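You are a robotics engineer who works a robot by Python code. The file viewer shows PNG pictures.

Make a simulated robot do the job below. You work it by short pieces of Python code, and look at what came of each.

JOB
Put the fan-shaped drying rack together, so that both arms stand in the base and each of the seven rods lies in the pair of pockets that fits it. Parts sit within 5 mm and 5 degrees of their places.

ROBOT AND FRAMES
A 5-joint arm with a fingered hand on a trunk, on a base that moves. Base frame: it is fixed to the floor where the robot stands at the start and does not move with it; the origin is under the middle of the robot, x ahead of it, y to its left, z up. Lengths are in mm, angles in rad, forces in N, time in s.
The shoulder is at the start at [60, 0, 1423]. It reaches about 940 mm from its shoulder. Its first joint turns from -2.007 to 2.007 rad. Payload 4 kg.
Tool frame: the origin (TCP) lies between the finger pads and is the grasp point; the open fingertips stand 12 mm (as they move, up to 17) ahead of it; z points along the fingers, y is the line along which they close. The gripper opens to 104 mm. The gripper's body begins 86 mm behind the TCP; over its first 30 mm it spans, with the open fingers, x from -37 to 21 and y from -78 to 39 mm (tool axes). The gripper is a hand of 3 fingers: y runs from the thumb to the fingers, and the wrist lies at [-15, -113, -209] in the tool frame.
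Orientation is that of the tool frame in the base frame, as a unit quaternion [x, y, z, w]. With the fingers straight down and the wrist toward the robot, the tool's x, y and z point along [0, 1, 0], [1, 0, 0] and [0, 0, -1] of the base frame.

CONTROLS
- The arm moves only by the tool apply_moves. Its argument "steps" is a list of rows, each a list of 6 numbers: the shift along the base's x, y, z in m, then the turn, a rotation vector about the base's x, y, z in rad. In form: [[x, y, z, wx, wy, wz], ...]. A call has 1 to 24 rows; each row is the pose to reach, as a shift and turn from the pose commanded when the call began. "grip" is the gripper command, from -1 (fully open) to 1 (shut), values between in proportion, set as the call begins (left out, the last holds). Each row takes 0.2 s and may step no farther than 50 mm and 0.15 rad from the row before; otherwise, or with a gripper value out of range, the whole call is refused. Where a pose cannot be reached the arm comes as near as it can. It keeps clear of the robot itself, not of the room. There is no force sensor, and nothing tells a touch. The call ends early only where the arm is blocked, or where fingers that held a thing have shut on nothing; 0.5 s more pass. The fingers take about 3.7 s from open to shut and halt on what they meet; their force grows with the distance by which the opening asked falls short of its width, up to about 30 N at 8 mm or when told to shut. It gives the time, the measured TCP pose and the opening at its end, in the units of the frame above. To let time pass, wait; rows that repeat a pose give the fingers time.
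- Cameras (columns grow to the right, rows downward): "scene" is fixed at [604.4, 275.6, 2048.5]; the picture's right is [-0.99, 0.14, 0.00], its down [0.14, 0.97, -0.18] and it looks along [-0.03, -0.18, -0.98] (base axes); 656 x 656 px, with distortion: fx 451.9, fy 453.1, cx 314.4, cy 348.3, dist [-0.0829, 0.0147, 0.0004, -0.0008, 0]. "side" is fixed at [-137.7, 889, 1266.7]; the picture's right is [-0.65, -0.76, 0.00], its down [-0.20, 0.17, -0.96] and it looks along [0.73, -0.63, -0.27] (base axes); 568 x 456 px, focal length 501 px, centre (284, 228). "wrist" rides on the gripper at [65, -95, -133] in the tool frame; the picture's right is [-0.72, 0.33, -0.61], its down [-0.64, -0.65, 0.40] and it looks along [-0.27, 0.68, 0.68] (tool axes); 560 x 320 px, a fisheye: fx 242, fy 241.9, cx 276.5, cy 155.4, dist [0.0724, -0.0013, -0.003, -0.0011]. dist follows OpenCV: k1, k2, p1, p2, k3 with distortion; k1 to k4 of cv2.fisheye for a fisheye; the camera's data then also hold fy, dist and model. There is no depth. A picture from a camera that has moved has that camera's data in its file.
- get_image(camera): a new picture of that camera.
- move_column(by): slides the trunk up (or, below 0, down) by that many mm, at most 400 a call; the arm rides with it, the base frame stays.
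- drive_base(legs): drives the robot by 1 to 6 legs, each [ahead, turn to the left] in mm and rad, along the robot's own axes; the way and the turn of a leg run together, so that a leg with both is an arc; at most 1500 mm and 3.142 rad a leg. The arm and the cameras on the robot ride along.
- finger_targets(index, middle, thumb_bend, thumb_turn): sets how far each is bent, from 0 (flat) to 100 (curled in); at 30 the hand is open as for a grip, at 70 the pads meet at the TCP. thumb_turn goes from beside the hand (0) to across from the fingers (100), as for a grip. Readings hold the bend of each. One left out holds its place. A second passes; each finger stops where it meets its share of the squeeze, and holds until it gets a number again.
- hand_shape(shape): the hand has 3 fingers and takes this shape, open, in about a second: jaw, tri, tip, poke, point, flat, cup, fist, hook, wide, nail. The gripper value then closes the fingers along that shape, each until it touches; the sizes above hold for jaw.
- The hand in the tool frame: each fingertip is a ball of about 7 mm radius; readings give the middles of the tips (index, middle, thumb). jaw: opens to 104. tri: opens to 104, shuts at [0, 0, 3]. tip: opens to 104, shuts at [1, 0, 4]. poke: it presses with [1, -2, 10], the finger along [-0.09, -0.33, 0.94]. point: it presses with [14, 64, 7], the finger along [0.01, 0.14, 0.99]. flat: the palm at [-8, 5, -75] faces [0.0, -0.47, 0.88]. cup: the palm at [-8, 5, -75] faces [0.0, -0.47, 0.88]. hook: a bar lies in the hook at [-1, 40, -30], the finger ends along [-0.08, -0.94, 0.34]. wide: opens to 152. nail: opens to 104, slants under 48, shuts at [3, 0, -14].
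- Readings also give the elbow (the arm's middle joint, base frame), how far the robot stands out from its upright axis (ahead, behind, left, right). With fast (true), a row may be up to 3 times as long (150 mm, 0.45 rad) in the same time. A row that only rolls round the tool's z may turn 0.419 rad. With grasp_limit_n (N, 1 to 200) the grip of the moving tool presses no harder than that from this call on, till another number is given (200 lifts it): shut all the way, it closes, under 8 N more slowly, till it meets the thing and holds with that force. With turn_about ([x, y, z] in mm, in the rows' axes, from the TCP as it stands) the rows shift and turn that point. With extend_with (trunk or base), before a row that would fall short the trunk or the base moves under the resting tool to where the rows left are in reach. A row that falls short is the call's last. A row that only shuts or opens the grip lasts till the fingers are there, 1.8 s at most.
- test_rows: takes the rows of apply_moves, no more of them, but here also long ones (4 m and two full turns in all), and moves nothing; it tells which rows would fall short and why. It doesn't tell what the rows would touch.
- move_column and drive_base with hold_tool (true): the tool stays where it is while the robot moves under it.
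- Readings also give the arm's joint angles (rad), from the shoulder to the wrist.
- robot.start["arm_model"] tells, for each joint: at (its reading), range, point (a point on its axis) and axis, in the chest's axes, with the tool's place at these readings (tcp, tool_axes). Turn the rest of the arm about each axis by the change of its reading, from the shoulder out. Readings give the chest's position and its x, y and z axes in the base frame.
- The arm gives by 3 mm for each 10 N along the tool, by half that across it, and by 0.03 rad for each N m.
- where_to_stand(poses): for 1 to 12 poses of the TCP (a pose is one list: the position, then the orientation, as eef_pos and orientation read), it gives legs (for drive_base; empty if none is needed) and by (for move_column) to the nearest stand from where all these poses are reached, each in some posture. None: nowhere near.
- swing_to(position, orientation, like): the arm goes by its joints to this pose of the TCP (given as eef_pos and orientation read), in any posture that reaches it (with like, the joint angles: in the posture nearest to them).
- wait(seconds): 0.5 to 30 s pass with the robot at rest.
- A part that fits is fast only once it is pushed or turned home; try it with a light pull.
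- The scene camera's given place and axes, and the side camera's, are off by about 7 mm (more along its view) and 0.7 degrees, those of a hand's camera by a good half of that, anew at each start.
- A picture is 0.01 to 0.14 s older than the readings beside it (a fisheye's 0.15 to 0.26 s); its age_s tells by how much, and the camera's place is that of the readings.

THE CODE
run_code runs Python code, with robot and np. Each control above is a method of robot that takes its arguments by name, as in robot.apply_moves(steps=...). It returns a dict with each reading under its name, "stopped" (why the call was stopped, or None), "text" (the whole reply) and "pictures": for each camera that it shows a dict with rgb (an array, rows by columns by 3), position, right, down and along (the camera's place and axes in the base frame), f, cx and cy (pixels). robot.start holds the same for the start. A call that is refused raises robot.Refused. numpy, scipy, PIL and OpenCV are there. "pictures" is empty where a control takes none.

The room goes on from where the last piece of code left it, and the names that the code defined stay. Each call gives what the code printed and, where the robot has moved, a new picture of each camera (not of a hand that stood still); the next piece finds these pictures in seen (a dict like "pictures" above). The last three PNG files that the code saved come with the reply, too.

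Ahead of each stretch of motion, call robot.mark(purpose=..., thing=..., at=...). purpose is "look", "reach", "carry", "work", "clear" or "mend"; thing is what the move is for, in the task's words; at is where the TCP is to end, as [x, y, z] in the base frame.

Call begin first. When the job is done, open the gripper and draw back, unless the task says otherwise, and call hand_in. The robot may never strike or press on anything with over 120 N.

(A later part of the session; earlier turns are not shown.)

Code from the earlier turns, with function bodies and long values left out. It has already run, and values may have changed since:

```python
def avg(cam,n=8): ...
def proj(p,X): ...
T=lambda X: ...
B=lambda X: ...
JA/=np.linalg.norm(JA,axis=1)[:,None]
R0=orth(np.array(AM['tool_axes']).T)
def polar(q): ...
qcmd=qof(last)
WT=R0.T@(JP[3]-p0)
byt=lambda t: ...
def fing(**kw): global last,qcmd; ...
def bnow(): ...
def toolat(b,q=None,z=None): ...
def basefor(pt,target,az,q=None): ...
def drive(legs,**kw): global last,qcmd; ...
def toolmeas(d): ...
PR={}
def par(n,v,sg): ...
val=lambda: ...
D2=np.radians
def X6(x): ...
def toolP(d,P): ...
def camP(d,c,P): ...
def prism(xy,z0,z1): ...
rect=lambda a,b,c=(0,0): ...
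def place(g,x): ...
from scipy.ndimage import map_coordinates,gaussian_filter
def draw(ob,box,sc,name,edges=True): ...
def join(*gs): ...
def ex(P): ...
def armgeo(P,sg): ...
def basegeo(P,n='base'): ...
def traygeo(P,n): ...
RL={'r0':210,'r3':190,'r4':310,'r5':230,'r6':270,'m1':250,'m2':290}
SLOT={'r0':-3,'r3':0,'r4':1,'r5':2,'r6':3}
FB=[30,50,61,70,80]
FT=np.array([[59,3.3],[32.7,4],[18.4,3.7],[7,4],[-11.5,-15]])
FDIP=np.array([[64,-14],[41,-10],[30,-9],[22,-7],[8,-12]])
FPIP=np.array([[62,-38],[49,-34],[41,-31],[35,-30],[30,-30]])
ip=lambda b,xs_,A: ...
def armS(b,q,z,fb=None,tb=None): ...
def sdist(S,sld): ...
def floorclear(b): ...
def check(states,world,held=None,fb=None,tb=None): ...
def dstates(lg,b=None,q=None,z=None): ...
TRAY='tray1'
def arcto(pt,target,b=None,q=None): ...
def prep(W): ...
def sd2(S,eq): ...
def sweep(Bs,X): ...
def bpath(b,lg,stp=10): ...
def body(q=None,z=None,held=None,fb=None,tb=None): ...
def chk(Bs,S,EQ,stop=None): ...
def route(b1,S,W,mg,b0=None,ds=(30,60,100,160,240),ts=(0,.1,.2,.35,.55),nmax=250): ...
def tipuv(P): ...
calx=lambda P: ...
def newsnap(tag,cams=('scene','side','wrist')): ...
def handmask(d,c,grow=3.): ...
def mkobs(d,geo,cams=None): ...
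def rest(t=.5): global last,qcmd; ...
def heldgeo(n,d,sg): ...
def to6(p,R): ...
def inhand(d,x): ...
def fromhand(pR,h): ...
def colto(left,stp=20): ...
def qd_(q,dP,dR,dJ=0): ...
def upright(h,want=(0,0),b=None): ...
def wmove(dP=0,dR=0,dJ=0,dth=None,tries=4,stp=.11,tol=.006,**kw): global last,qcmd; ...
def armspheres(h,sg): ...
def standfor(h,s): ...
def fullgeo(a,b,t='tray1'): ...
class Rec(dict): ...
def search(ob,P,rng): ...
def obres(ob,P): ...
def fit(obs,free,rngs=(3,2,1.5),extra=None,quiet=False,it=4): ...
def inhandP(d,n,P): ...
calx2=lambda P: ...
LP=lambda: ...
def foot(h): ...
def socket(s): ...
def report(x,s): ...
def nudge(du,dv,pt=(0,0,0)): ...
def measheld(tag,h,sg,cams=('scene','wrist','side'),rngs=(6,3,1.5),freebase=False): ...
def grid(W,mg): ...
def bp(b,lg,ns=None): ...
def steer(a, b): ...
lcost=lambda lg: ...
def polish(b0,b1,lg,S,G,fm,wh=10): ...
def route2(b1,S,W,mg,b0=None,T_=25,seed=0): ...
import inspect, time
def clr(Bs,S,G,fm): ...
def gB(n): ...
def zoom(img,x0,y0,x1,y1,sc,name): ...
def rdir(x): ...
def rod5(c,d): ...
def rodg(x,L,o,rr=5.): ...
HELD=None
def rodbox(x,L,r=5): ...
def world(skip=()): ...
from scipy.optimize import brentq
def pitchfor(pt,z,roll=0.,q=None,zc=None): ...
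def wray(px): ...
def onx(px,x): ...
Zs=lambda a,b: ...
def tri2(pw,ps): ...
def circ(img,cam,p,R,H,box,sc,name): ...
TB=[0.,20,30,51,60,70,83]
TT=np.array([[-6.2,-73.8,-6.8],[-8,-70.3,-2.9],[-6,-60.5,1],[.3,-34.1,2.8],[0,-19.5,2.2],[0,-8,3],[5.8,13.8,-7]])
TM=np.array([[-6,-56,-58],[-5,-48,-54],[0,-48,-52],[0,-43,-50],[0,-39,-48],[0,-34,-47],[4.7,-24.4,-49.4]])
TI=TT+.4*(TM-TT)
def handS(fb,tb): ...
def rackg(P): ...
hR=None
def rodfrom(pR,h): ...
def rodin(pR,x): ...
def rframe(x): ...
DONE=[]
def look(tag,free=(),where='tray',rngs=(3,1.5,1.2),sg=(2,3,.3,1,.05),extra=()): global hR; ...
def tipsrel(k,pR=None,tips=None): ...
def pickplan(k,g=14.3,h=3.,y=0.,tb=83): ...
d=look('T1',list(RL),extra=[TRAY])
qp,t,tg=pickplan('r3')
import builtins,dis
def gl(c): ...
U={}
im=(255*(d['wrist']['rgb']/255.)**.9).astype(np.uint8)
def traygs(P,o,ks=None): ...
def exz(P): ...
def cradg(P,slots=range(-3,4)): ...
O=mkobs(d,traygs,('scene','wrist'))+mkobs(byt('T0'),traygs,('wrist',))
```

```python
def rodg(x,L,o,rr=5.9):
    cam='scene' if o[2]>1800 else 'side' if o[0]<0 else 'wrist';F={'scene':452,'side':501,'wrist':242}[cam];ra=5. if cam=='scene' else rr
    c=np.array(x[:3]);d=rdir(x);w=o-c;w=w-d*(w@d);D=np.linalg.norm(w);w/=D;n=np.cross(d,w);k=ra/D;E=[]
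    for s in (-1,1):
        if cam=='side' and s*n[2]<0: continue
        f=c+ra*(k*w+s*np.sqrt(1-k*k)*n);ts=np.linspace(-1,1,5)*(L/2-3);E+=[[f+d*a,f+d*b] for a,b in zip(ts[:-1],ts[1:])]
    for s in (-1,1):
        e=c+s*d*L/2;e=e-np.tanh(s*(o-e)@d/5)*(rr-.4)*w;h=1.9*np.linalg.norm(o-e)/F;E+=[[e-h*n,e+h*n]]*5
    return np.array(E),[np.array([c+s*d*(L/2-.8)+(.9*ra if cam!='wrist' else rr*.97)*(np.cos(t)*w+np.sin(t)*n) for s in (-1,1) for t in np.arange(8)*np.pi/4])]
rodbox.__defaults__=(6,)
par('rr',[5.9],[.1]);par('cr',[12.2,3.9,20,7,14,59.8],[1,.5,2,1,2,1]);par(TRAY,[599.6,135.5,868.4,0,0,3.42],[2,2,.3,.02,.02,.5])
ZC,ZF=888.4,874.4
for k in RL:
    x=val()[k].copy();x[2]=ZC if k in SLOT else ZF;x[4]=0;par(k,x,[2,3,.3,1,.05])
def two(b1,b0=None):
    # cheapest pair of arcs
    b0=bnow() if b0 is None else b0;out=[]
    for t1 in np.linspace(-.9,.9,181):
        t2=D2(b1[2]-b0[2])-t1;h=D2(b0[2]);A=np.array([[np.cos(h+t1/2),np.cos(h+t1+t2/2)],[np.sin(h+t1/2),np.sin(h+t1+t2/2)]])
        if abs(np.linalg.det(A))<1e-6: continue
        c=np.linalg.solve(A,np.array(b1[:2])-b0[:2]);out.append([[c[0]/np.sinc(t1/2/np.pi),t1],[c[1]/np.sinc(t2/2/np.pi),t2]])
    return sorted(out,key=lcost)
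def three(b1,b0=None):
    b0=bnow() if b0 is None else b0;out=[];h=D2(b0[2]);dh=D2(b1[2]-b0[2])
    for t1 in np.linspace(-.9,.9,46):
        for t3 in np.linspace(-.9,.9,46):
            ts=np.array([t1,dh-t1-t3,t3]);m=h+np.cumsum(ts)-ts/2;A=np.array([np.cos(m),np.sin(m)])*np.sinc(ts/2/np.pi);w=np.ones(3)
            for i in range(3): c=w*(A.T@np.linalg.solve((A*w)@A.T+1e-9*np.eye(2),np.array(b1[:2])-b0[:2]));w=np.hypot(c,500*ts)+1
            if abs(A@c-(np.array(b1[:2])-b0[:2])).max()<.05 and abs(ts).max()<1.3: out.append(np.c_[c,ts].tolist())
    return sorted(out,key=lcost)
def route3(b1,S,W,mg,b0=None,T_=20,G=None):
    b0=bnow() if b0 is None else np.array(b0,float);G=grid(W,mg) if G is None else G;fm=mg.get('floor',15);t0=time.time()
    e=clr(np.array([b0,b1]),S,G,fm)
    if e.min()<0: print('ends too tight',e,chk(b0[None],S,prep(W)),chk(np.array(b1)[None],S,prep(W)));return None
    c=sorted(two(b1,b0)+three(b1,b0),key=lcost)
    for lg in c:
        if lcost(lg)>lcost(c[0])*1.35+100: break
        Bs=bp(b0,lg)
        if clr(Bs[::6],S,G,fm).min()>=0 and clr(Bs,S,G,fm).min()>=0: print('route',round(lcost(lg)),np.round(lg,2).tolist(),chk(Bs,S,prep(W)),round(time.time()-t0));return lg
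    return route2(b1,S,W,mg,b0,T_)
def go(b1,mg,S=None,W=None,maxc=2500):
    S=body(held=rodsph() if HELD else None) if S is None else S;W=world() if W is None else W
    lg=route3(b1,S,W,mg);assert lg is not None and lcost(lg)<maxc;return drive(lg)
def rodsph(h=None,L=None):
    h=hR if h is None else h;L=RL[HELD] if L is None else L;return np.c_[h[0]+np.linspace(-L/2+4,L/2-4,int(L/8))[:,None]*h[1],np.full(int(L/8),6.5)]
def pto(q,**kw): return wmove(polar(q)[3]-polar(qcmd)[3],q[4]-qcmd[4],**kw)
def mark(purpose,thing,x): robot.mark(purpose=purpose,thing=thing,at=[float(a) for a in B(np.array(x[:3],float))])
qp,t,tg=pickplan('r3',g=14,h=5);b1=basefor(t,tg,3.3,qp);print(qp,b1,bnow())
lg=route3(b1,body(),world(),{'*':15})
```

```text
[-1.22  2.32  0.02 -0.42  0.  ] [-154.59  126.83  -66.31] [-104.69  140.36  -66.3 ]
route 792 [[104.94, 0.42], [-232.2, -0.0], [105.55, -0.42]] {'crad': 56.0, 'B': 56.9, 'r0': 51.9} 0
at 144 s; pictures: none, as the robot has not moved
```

```python
mark('reach','shortest rod',val()['r3'])
drive(lg)
qp,t,tg=pickplan('r3',g=14,h=17);pto(qp)
d=look('T2',['r3']);print(tipsrel('r3',toolP(d,val())))
draw(d['O'][1],(40,20,440,320),3,'w.png')
```

```text
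148.1 drive [[104.94, 0.42], [-232.202, -0.0], [105.549, -0.42]] [] base [-154.98  127.52  -66.1 ] err [-0.38  0.69  0.22] tcp [603.74 132.85 967.4 ] [-1.213, 2.325, 0.019, -0.808, 0.0]
149.3 wmove 4 / 4 (-11, 3) ok [-1.213, 2.318, 0.038, -0.48, 0.0] tcp [580.82 131.1  890.1 ]
T2 t [ 0.3   0.12  0.4  -0.28  0.09 -0.07] res [0.21, 0.25, 0.4] {'r3': [600.94, 134.82, 889.77, 3.78, 0.02]}
[[ 18.34   3.05  21.39]
 [ 18.28 -14.65  22.39]
 [-12.79   3.28  14.98]]
at 149 s; pictures: scene, wrist, side, w.png
```

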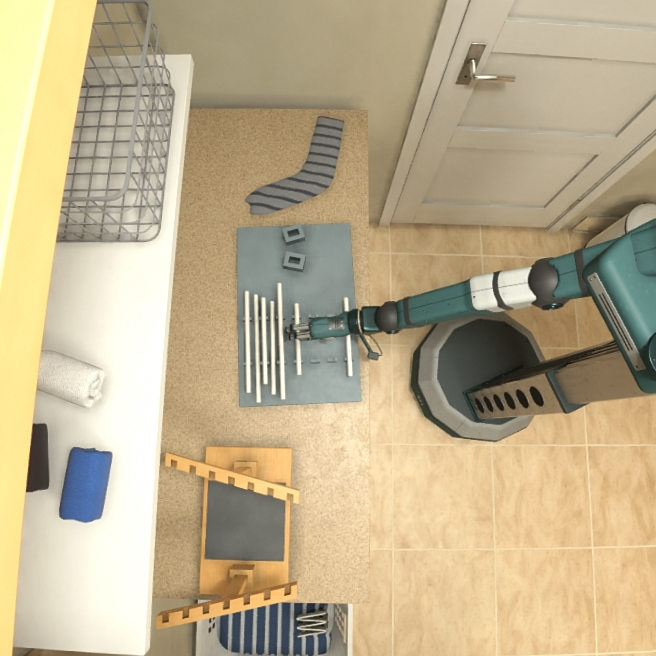

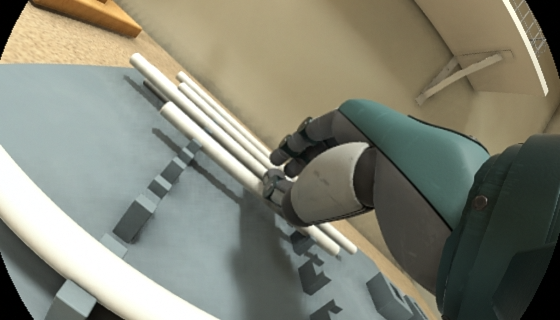

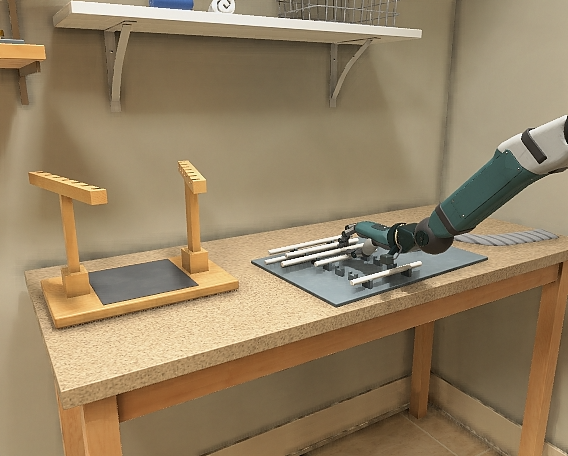

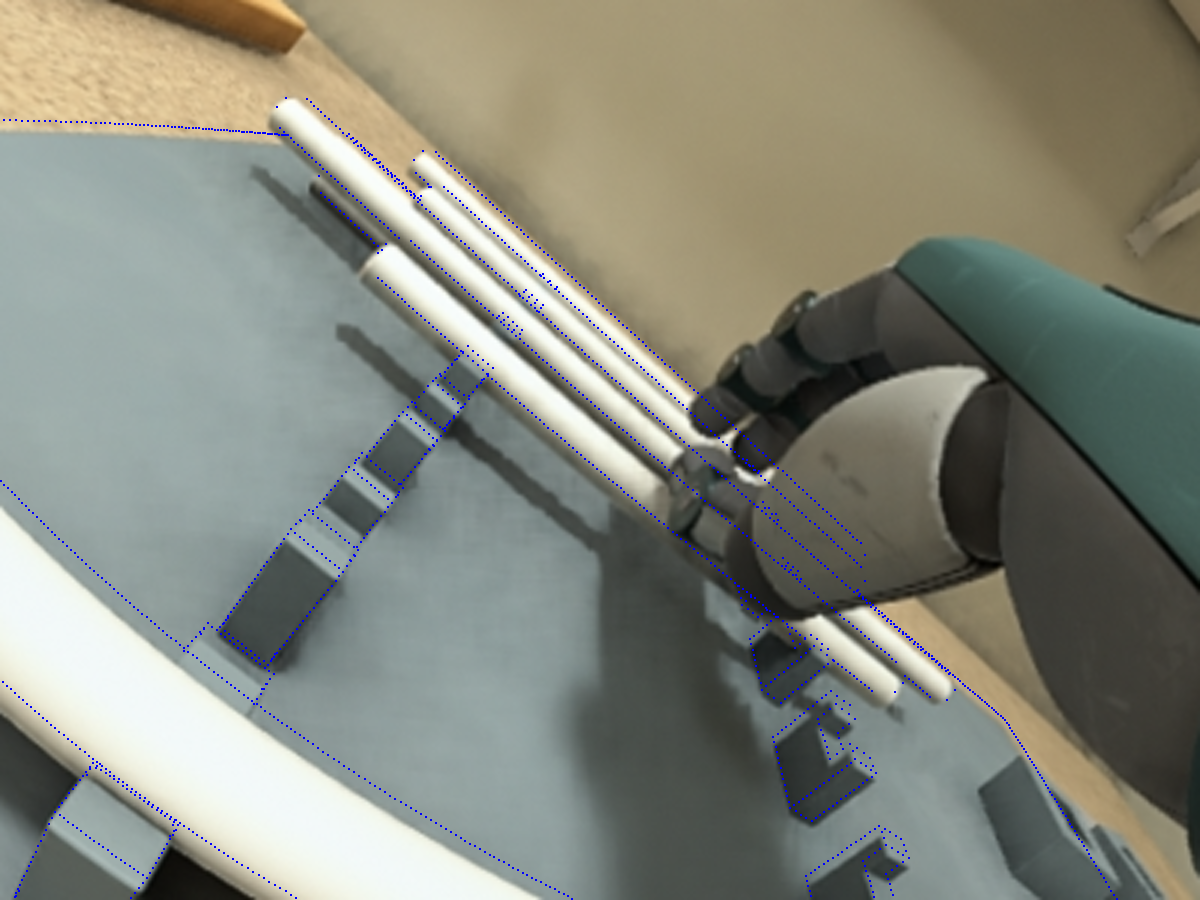

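```python
BOTH=set()
def rodg(x,L,o,rr=5.9,both=False):
    cam='scene' if o[2]>1800 else 'side' if o[0]<0 else 'wrist';F={'scene':452,'side':501,'wrist':242}[cam];ra=5. if cam=='scene' else rr
    c=np.array(x[:3]);d=rdir(x);w=o-c;w=w-d*(w@d);D=np.linalg.norm(w);w/=D;n=np.cross(d,w);k=ra/D;E=[]
    for s in (-1,1):
        if (cam=='side' or cam=='wrist' and not both) and s*n[2]<0: continue
        f=c+ra*(k*w+s*np.sqrt(1-k*k)*n);ts=np.linspace(-1,1,5)*(L/2-3);E+=[[f+d*a,f+d*b] for a,b in zip(ts[:-1],ts[1:])]
    for s in (-1,1):
        e=c+s*d*L/2;e=e-np.tanh(s*(o-e)@d/5)*(rr-.4)*w;h=1.9*np.linalg.norm(o-e)/F;E+=[[e-h*n,e+h*n]]*5
    return np.array(E),[np.array([c+s*d*(L/2-.8)+(.9*ra if cam!='wrist' else rr*.97)*(np.cos(t)*w+np.sin(t)*n) for s in (-1,1) for t in np.arange(8)*np.pi/4])]
def score(O): 
    P=val();return [int((abs(obres(o,P)/np.maximum(o['m'][4],.1))<.5).sum()) for o in O]
d1_,d2_=byt('T1'),byt('T2');r3_=[598.8,134.9,ZC,3.25,0]
for tag in ('T1','T2'):
  dd=byt(tag);O=mkobs(dd,traygs,('wrist',));bs=[]
  for dz in (0,1.5,3):
    par('r3',r3_,[2,3,.3,1,.05]);par('t_'+tag,np.zeros(6),[1.5,1.5,2,.3,.3,.3]);PR['t_'+tag][0]=np.array([0,0,dz,0,0,0.])
    fit(O,['t_'+tag],(3,2,1.2),quiet=True);print(tag,dz,val()['t_'+tag],score(O),len(O[0]['m'][0]));bs.append((score(O)[0],val()['t_'+tag].tolist()))
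  PR['t_'+tag][0]=np.array(max(bs)[1])
draw(O[0],(0,20,440,320),3,'w.png')
```

```text
T1 0 [-1.02 -0.37 -0.63 -0.19  0.01 -0.08] [416] 458
T1 1.5 [-1.02 -0.37 -0.63 -0.19  0.01 -0.08] [416] 458
T1 3 [-1.06 -2.3   2.28  1.12  0.53 -0.03] [86] 182
T2 0 [ 1.52  0.59  0.71 -0.85 -0.01  0.08] [289] 465
T2 1.5 [ 1.78  0.47  1.65 -0.16 -0.56  0.02] [425] 566
T2 3 [ 2.33  0.38  1.55 -0.16 -0.52 -0.07] [468] 578
at 149 s; pictures: w.png
```

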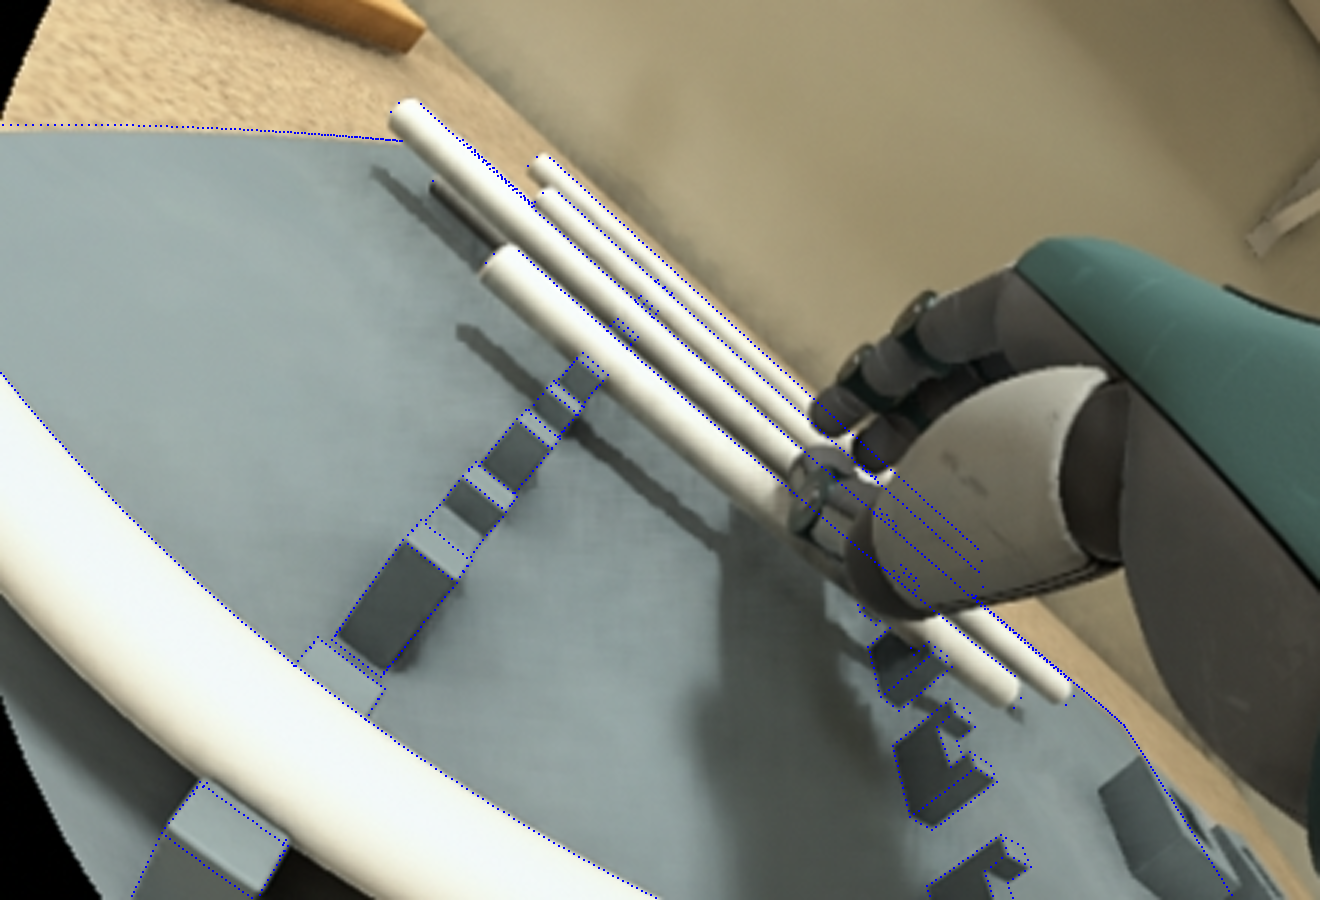

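```python
TOFF=np.zeros(6)
def look(tag,free=(),where='tray',sg=(2,3,.3,1,.05),extra=(),cams=('scene','wrist','side'),hs=(2,3,2,2,2)):
    global hR,TOFF,CUR
    d=newsnap(tag);free=list(free);tn='t_'+tag
    ks=[k for k in RL if k==HELD or (k in DONE)==(where!='tray')]
    env=(lambda P:join(traygeo(P,TRAY),cradg(P))) if where=='tray' else rackg
    E0=env(val());ex_=len(extra)>0
    geo=lambda P,o:join(env(P) if ex_ else E0,*[rodg(P[k],RL[k],o,both=(where!='tray')) for k in ks])
    def geo0(P,o):
        g=join(E0,*[rodg(P[k],RL[k],o,both=(where!='tray')) for k in ks if k!=HELD])
        return (g[0],g[1]+[rodbox(rodfrom(toolP(d,P),hR),RL[HELD]+4,7.5)]) if HELD else g
    O=mkobs(d,geo0,('wrist',));bs=[]
    for s0 in (TOFF,[0,0,0,0,0,0],[0,0,2,0,-.4,0],[0,0,-2,0,.4,0]):
        par(tn,np.zeros(6),[1.5,1.5,1.5,.3,.3,.2]);PR[tn][0]=np.array(s0,float)
        fit(O,[tn],(3,2,1.2),quiet=True);bs.append((score(O)[0],val()[tn].tolist(),len(O[0]['m'][0])))
        if bs[-1][0]>.82*bs[-1][2]: break
    PR[tn][0]=np.array(max(bs)[1])
    for k in free: par(k,val()[k],sg)
    if HELD: par(HELD,rodfrom(toolP(d,val()),hR),hs);free.append(HELD)
    O=[o for o in mkobs(d,geo,cams) if o['cam']!='side' or o['mask'].mean()<.8]
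    if free: fit(O,free,(4,2),quiet=True)
    fit(O,free+[tn]+list(extra),(1.5,1.2),quiet=True);P=val();d['O']=O;TOFF=P[tn].copy();CUR=d
    print(tag,'t',P[tn],max(bs)[::2],'res',[round(float(np.median(abs(obres(o,P)))),2) for o in O if len(o['m'][0])],{k:P[k].round(2).tolist() for k in free+list(extra)})
    if HELD: hR=rodin(toolP(d,P),P[HELD]);print(' in hand',hR[0],np.degrees(hR[1][1:]),last['fingertips'])
    return d
def tnow(): return toolP(CUR,val())
def predict(pt,q=None,b=None):
    # where a tool point goes, counted from the last measured pose
    pt=np.array(pt,float);f=lambda pR:pR[0]+pR[1]@pt
    return f(tnow())+f(toolat(bnow() if b is None else b,q))-f(CUR['k'])
_look=look
def look(*a,**k):
    d=_look(*a,**k);d['k']=toolat(bnow());return d
def qz(pt,z,roll=None):
    q=qcmd.copy()
    if roll is not None: q[4]=roll
    def f(j): q[3]=j;return predict(pt,q)[2]-z
    q[3]=brentq(f,-2.05,.4);return q
TOFF=val()['t_T2'].copy()
d=look('T3',['r3']);print(tipsrel('r3',tnow()))
TP=ip(83,TB,TT);q=qz(TP,ZC+5);e=rframe(val()['r3'])@(predict(TP,q)-val()['r3'][:3]);print(e)
if -16.5<e[0]<-12.8:
    pto(q);d=look('T4',['r3']);print(tipsrel('r3',tnow()));draw(d['O'][1],(140,60,380,280),4,'w.png')
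```

```text
T3 t [ 2.28  0.38  1.6  -0.15 -0.52 -0.06] (462, 575) res [0.18, 0.16, 0.37] {'r3': [599.05, 134.82, 888.48, 3.16, 0.01]}
[[ 21.95   3.26  24.31]
 [ 22.07 -14.44  25.27]
 [ -9.11   3.16  17.56]]
[-13.93   2.53   4.92]
149.8 wmove 1 / 1 (-1, 4) ok [-1.213, 2.313, 0.042, -0.428, 0.002] tcp [577.15 130.6  879.3 ]
T4 t [ 2.09  0.62  3.59 -0.55 -0.33  0.03] (263, 436) res [0.2, 0.28, 0.4] {'r3': [600.29, 135.22, 887.14, 4.24, -0.05]}
[[ 17.42   3.52  15.37]
 [ 17.29 -14.17  16.4 ]
 [-13.96   3.94  10.3 ]]
at 150 s; pictures: scene, wrist, side, w.png
```

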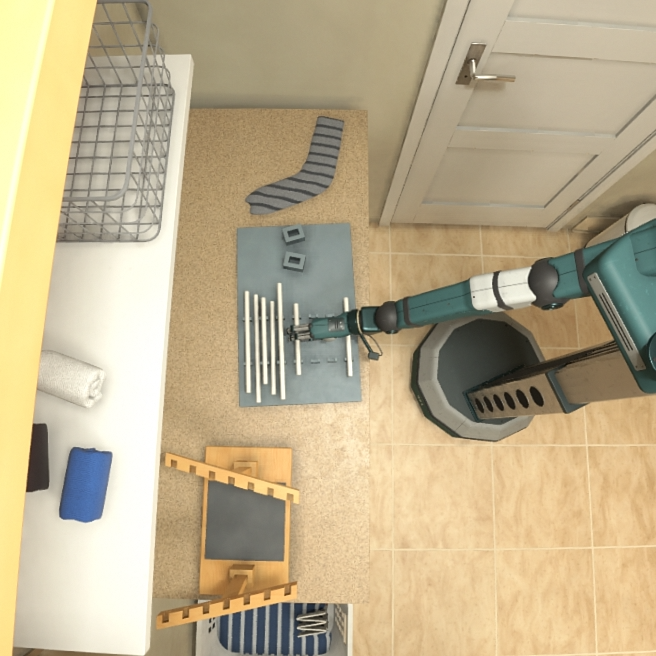

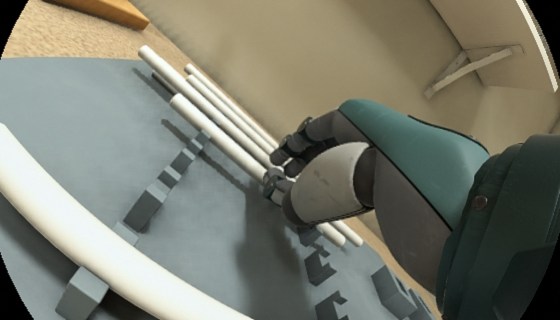

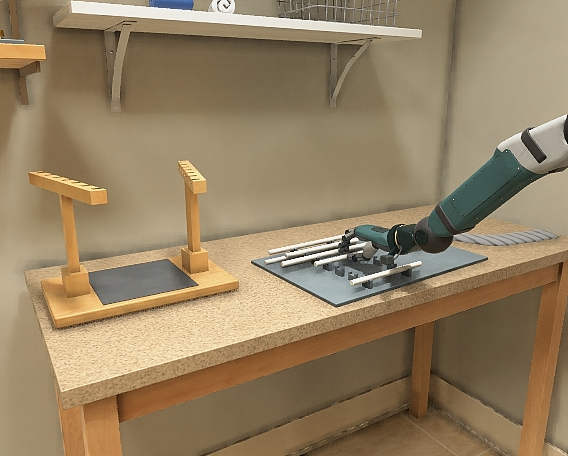

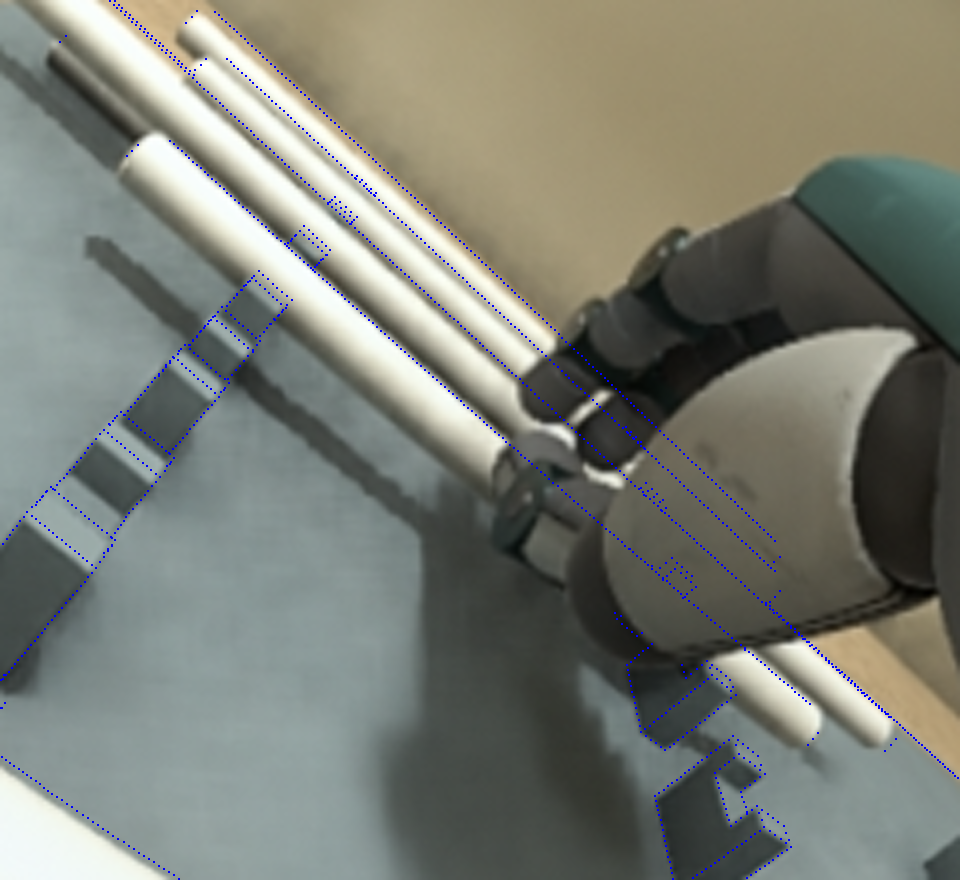

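```python
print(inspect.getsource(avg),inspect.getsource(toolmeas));print(d['wrist'].get('age_s'))
a_=d['wrist']['rgb'].astype(float);print(last['eef_pos'],last['orientation']);rest(.5);print(last['eef_pos'],last['orientation'],qcmd)
par('r3',[599,134.85,ZC,3.2,0],[2,3,.3,1,.05])
d=look('T5',['r3']);print(tipsrel('r3',tnow()));draw(d['O'][1],(0,20,440,320),3,'w.png');print(abs(d['wrist']['rgb']-a_).mean())
```

```text
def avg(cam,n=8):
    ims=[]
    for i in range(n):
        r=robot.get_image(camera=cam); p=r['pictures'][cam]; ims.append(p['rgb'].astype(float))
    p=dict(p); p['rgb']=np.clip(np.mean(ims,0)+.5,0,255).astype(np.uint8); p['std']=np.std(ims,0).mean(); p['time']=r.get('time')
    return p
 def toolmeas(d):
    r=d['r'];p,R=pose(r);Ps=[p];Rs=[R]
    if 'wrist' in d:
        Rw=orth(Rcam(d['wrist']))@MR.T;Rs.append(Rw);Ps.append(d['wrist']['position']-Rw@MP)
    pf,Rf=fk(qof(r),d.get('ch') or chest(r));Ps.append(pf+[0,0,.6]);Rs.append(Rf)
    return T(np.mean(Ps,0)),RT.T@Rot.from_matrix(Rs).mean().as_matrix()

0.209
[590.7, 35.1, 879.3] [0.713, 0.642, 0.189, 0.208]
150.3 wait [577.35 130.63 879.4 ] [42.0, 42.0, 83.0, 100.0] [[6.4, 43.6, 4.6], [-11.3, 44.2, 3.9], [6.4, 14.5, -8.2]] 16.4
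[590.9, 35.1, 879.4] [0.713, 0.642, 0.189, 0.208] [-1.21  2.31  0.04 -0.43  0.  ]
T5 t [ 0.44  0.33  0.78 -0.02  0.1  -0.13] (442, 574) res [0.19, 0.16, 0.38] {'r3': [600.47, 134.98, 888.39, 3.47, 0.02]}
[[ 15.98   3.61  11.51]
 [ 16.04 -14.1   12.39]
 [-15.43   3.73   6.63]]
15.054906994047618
at 150 s; pictures: scene, wrist, side, w.png
```

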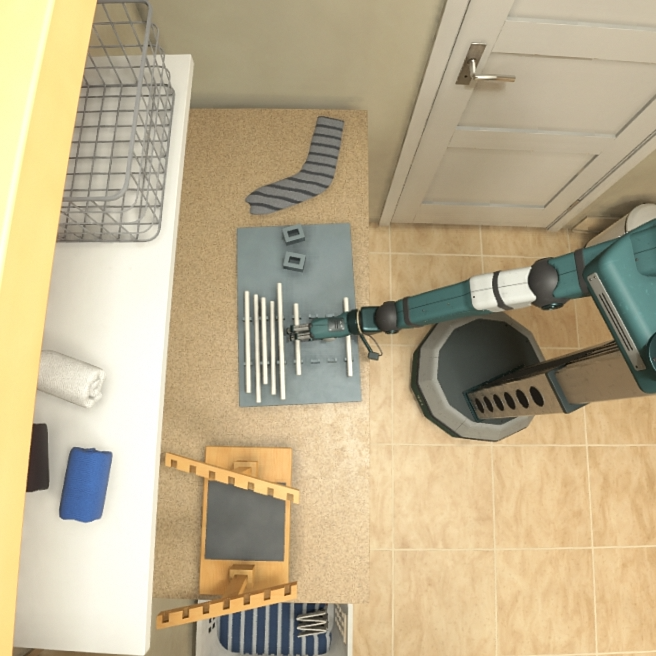

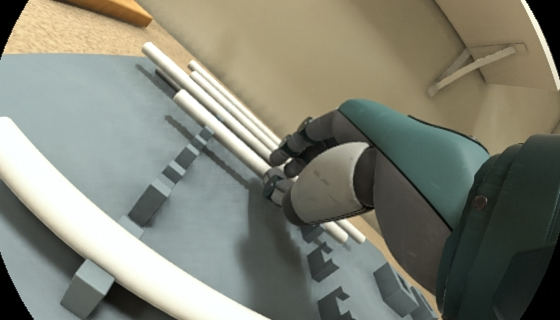

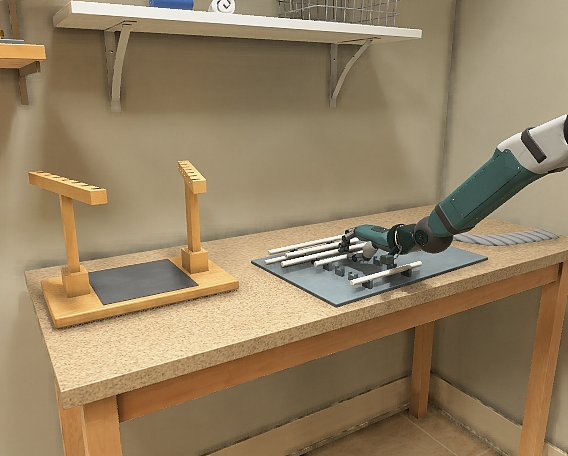

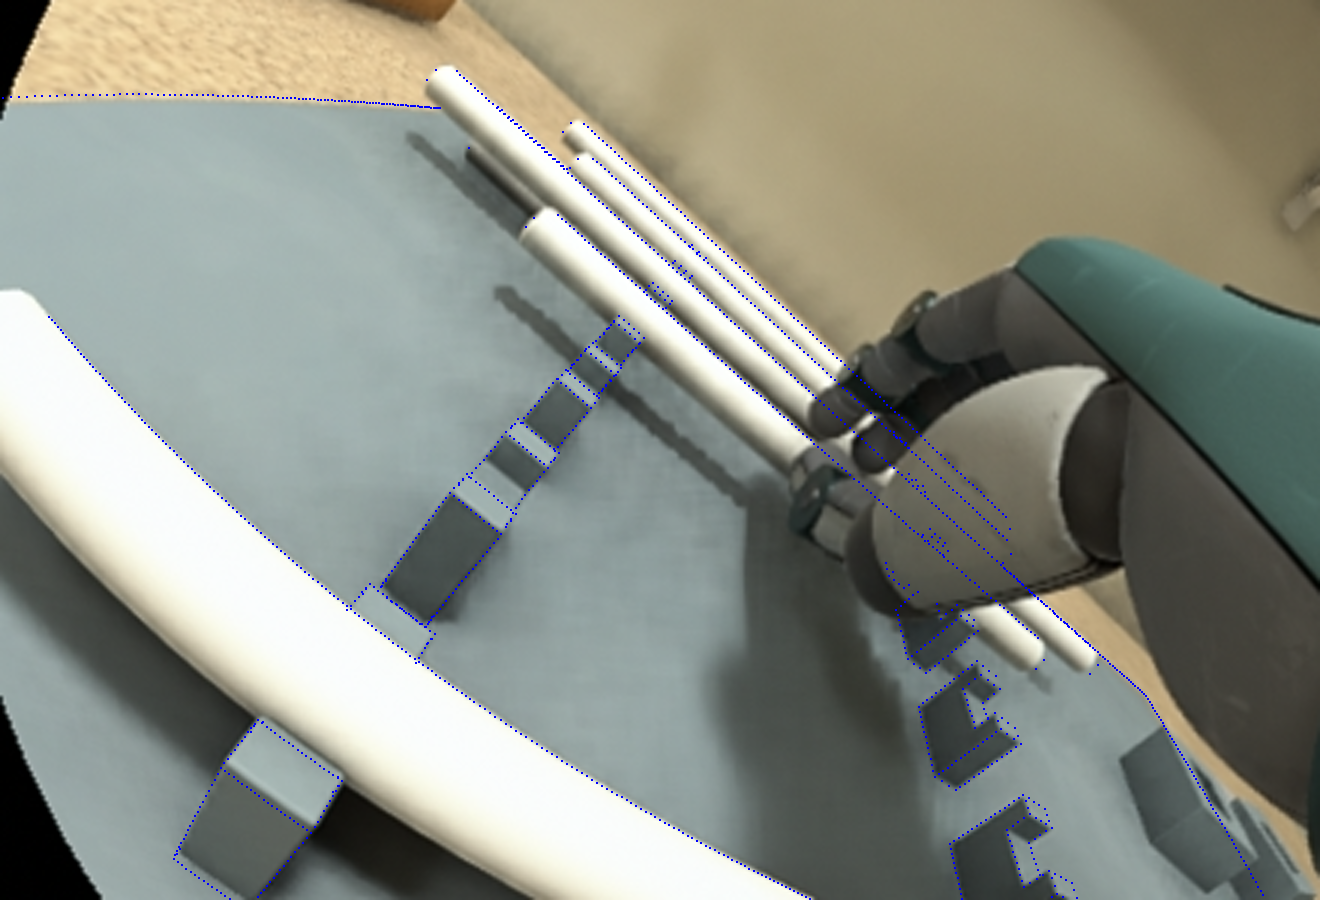

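```python
par('r3',[599.3,134.9,ZC,3.3,0],[2,3,.3,1,.05])
wmove(.007,0);nudge(2.2,.1,TP)
print(tipsrel('r3'))
fing(index=52,middle=50.5)
HELD='r3';hR=rodin(toolat(bnow()),val()['r3'])
d=look('T6');print(tipsrel('r3',tnow()));draw(d['O'][1],(140,60,380,280),4,'w.png')
```

```text
150.8 wmove 1 / 1 (-4, 2) ok [-1.213, 2.307, 0.054, -0.426, 0.002] tcp [576.9  130.26 878.2 ]
151.7 drive [[5.579, 0.007]] [] base [-152.7   123.53  -65.63] err [0.9  0.58 0.07] tcp [578.45 133.15 878.  ] [-1.213, 2.314, 0.038, -0.417, 0.002]
[[ 19.39   4.9    8.94]
 [ 19.69 -12.8    9.82]
 [-12.81   3.31   3.82]]
152.9 fing {'index': 52, 'middle': 50.5} None [52.0, 51.0, 80.0, 100.0] [[6.2, 31.5, 4.1], [-10.5, 31.3, 4.2], [4.1, 13.1, -6.2]] 5.8
T6 t [ 0.18  0.31 -0.35 -0.01  0.05 -0.09] (393, 509) res [0.19, 0.16, 0.38] {'r3': [600.4, 133.9, 888.21, 4.55, 0.32]}
 in hand [ 1.37 22.42  4.3 ] [-0.67 -0.62] [[6.2, 31.5, 4.1], [-10.5, 31.3, 4.2], [4.1, 13.1, -6.2]]
[[  7.65   4.73   5.01]
 [  7.27 -11.97   4.87]
 [-13.44   2.96   3.9 ]]
at 153 s; pictures: scene, wrist, side, w.png
```

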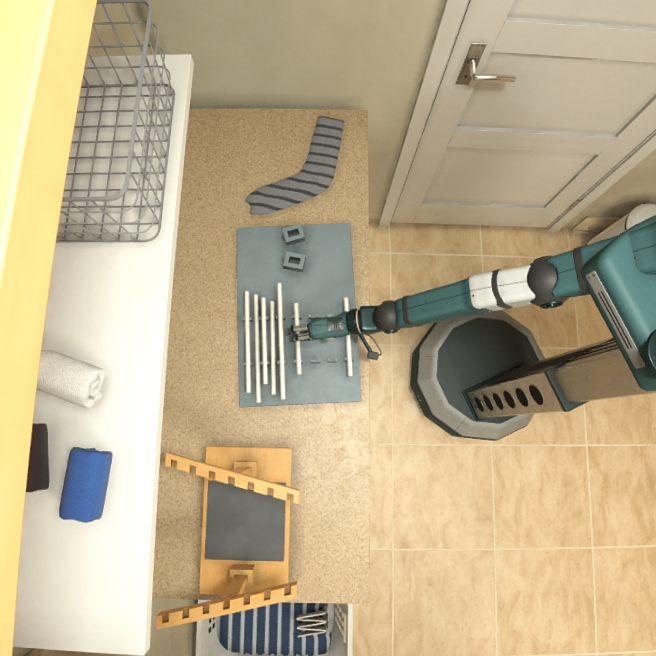

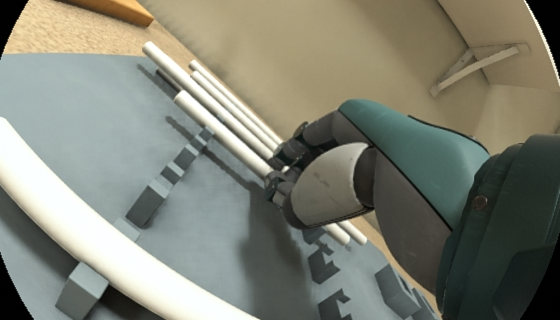

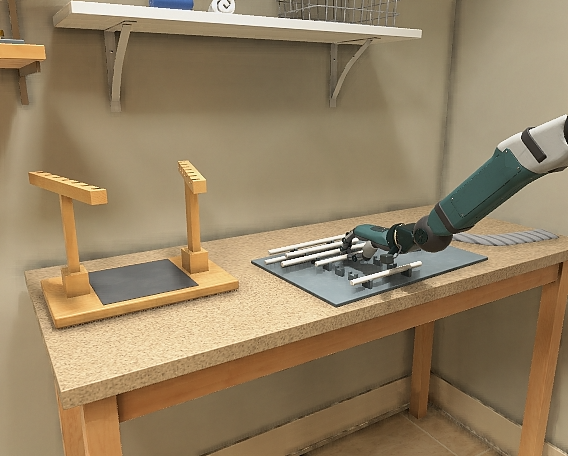

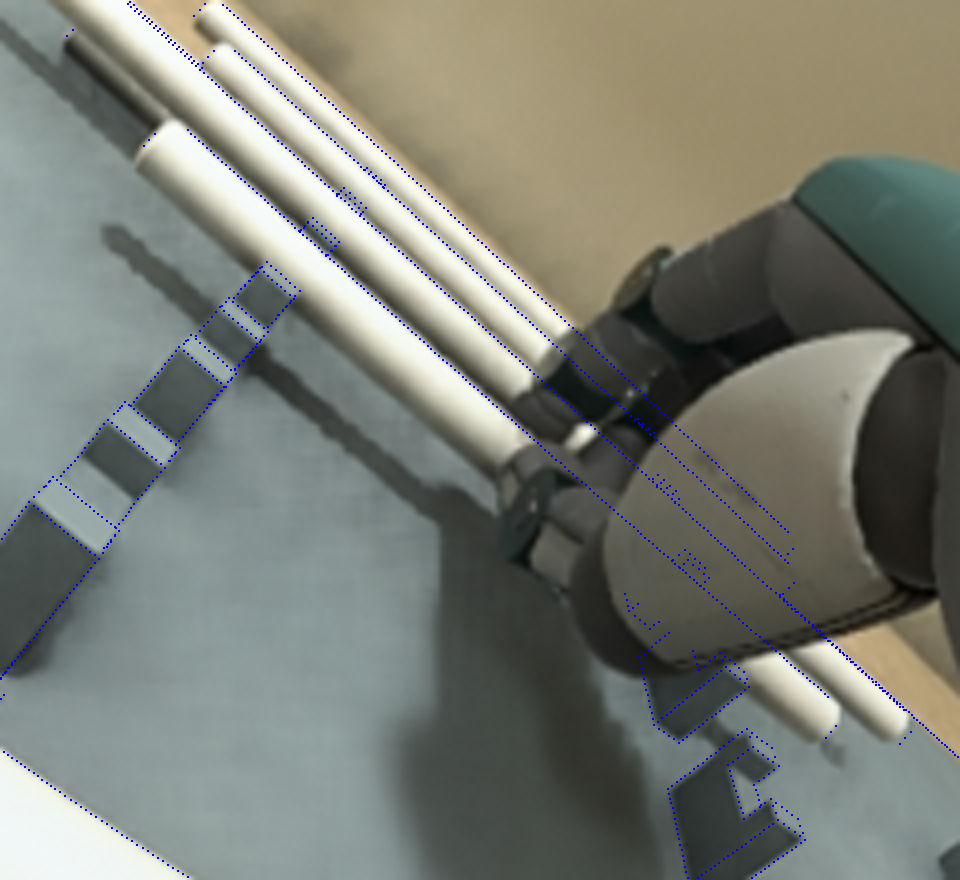

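```python
def slotx(s,y=0.,z=None):
    p,R=X6(val()[TRAY]);c=p+R@[44.*s,y,0];c[2]=(ZC if s==int(s) else ZF) if z is None else z;return np.r_[c,val()[TRAY][5],0]
mark('carry','shortest rod',slotx(-2))
pto(qz(hR[0],ZC+28));rest(.5)
d=look('T7');print(tipsrel('r3',tnow()));draw(d['O'][1],(140,60,380,280),4,'w.png')
```

```text
153.9 wmove 2 / 2 (-3, 2) ok [-1.213, 2.318, 0.035, -0.541, 0.003] tcp [591.01 131.97 905.1 ]
154.4 wait [590.91 131.96 905.  ] [53.0, 51.0, 79.0, 100.0] [[6.6, 29.8, 3.5], [-10.5, 31.3, 4.2], [2.9, 11.9, -6.5]] 5.4
T7 t [ 0.37  0.48  0.34  0.01  0.11 -0.08] (347, 458) res [0.18, 0.19, 0.39] {'r3': [609.91, 133.13, 912.89, 5.73, 1.42]}
 in hand [-0.04 20.    5.5 ] [-0.77 -2.25] [[6.6, 29.8, 3.5], [-10.5, 31.3, 4.2], [2.9, 11.9, -6.5]]
[[  6.56   6.58   7.6 ]
 [  7.56 -10.55   8.39]
 [-13.75   3.52   4.1 ]]
at 154 s; pictures: scene, wrist, side, w.png
```

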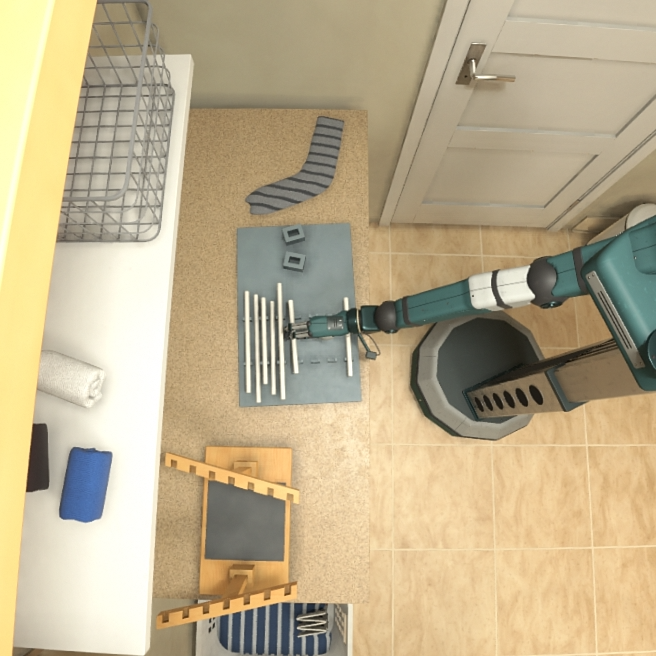

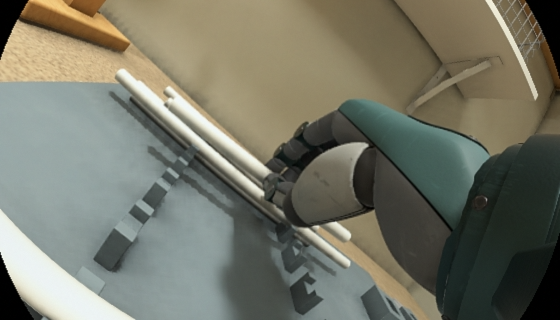

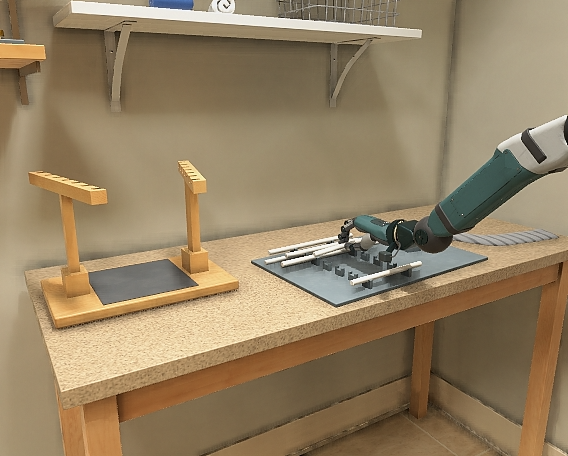

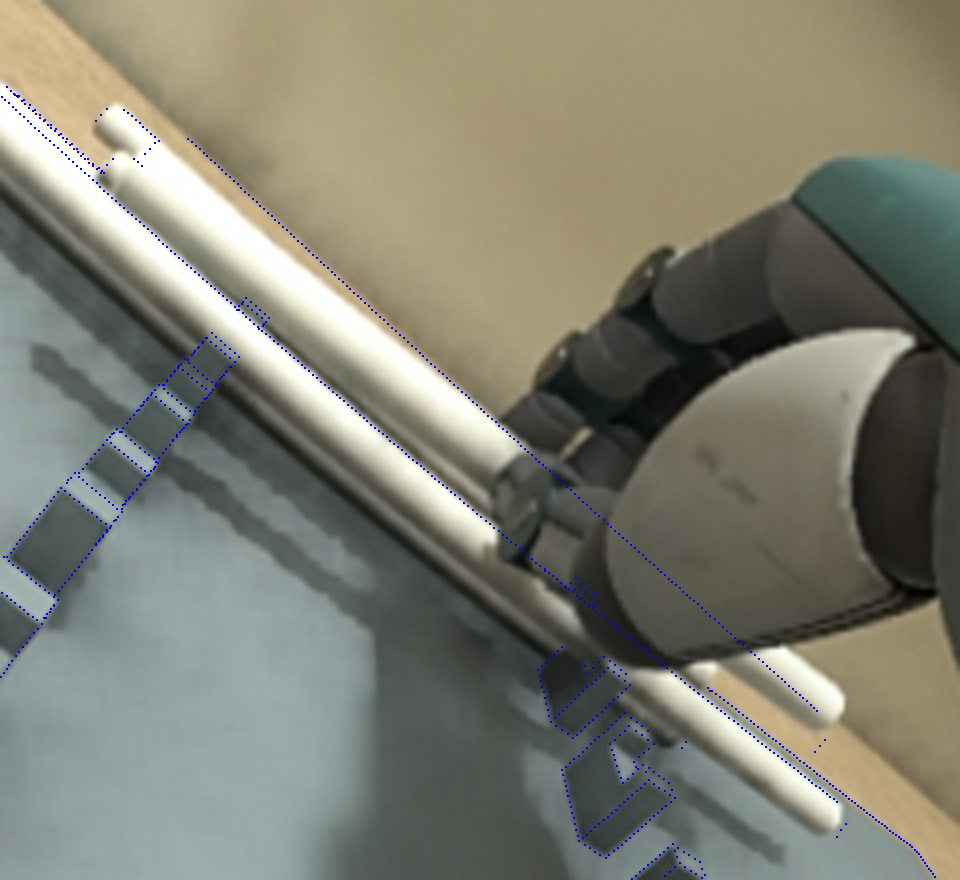

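```python
def rodscan(d,k,x0,rg=(4,4,5,8,10),cams=('scene','wrist','side'),seed=0):
    # search the rod's pose by signed edge strength (rod brighter than what is round it)
    P=val();L=RL[k];C=[]
    for c in cams:
        cam=camP(d,c,P);m=handmask(d,c,3 if c=='wrist' else 2)
        if c=='side' and m.mean()>.8: continue
        g=gaussian_filter(cam['rgb'][...,2].astype(np.float32),.7);C.append((c,cam,T(cam['position']),g,m))
    ts=np.linspace(-1,1,24)*(L/2-4)
    def sc(Xs):
        a,e=D2(Xs[:,3]),D2(Xs[:,4]);D=np.c_[-np.sin(a)*np.cos(e),np.cos(a)*np.cos(e),np.sin(e)];c0=Xs[:,:3];tot=0
        for c,cam,o,g,m in C:
            w=o-c0;w-=D*(w*D).sum(1)[:,None];w/=np.linalg.norm(w,axis=1)[:,None];n=np.cross(D,w);n*=np.sign(n[:,2:]+1e-9);px={'scene':2.5,'side':2.3,'wrist':1.2}[c];r=5. if c=='scene' else 5.9
            A=c0[:,None]+D[:,None]*ts[None,:,None];I=[A+n[:,None]*(r-px)];Ou=[A+n[:,None]*(r+px)];wt=[np.ones(24)]
            if c=='scene': I+=[A-n[:,None]*(r-px)];Ou+=[A-n[:,None]*(r+px)];wt+=[np.ones(24)]
            else: I+=[A+n[:,None]*1.];Ou+=[A-n[:,None]*5.];wt+=[np.full(24,.4)]
            for s in (-1,1):
                en=c0+s*D*L/2;en=en-np.tanh(s*((o-en)*D).sum(1)/5)[:,None]*5.5*w;I+=[(en-s*D*px*1.3)[:,None]];Ou+=[(en+s*D*px*1.3)[:,None]];wt+=[[4.]]
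            I,Ou,wt=np.concatenate(I,1),np.concatenate(Ou,1),np.concatenate(wt);ui,uo=[proj(cam,B(a.reshape(-1,3))) for a in (I,Ou)]
            v=map_coordinates(g,ui.T[::-1],order=1,mode='nearest')-map_coordinates(g,uo.T[::-1],order=1,mode='nearest')
            v=np.where(map_coordinates(m.astype(np.uint8),ui.T[::-1],order=0,mode='nearest'),0,np.tanh(v/70));tot=tot+v.reshape(len(Xs),-1)@wt
        return tot-(((Xs-x0)/rg)**2).sum(1)*1.5
    rng=np.random.default_rng(seed);Xs=x0+rng.uniform(-1,1,(3000,5))*rg;s=sc(Xs)
    for f in (.25,.15,.08,.04,.02):
        top=Xs[np.argsort(-s)[:30]];Xs=np.r_[top,np.repeat(top,20,0)+rng.normal(size=(600,5))*np.array(rg)*f*[1,1,1,.5,.5]];s=sc(Xs)
    return Xs[s.argmax()],s.max()
def _look(tag,free=(),where='tray',sg=(2,3,.3,1,.05),extra=(),cams=('scene','wrist','side'),rg=(4,4,5,8,10)):
    global hR,TOFF,CUR
    d=newsnap(tag);free=list(free);tn='t_'+tag;bo=where!='tray'
    ks=[k for k in RL if k==HELD or (k in DONE)==bo]
    env=(lambda P:join(traygeo(P,TRAY),cradg(P))) if where=='tray' else rackg
    E0=env(val());ex_=len(extra)>0;s_=0
    if HELD: x,s_=rodscan(d,HELD,rodfrom(toolP(d,val()),hR),rg,cams);h0=rodin(toolP(d,val()),x)
    geo=lambda P,o:join(env(P) if ex_ else E0,*[rodg(P[k],RL[k],o) for k in ks])
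    def geo0(P,o):
        g=join(E0,*[rodg(P[k],RL[k],o) for k in ks if k!=HELD])
        return (g[0],g[1]+[rodbox(rodfrom(toolP(d,P),h0),RL[HELD]+4,7.5)]) if HELD else g
    O=mkobs(d,geo0,('wrist',));par(tn,[.3,.3,0,0,0,0],[.8,.8,.8,.12,.12,.1]);fit(O,[tn],(2,1.2),quiet=True);s0=(score(O)[0],len(O[0]['m'][0]))
    for k in free: par(k,val()[k],sg)
    if HELD: par(HELD,rodfrom(toolP(d,val()),h0),[1.5,1.5,1.5,1,1]);free.append(HELD)
    O=[o for o in mkobs(d,geo,cams) if o['cam']!='side' or o['mask'].mean()<.8]
    fit(O,free+[tn]+list(extra),(1.5,1.2),quiet=True);P=val();d['O']=O;CUR=d
    print(tag,'t',P[tn],s0,round(s_),'res',[round(float(np.median(abs(obres(o,P)))),2) for o in O if len(o['m'][0])],{k:P[k].round(2).tolist() for k in free+list(extra)})
    if HELD: hR=rodin(toolP(d,P),P[HELD]);print(' in hand',hR[0],np.degrees(hR[1][1:]),last['fingertips'])
    return d
t0=time.time();d=look('T8');print(time.time()-t0);print(tipsrel('r3',tnow()));draw(d['O'][1],(140,60,380,280),4,'w.png');draw(d['O'][2],(270,210,400,290),7,'d.png')
```

```text
T8 t [ 0.37  0.48  0.33  0.    0.11 -0.08] (339, 450) 60 res [0.2, 0.19, 0.38] {'r3': [610.11, 134.08, 913.6, 6.28, -1.8]}
 in hand [ 0.9  20.64  5.12] [-3.22 -0.1 ] [[6.6, 29.8, 3.5], [-10.5, 31.3, 4.2], [2.9, 11.9, -6.5]]
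5.2080817222595215
[[  6.32   5.18   7.22]
 [  7.16 -11.98   7.04]
 [-14.02   2.51   3.56]]
at 154 s; pictures: w.png, d.png
```

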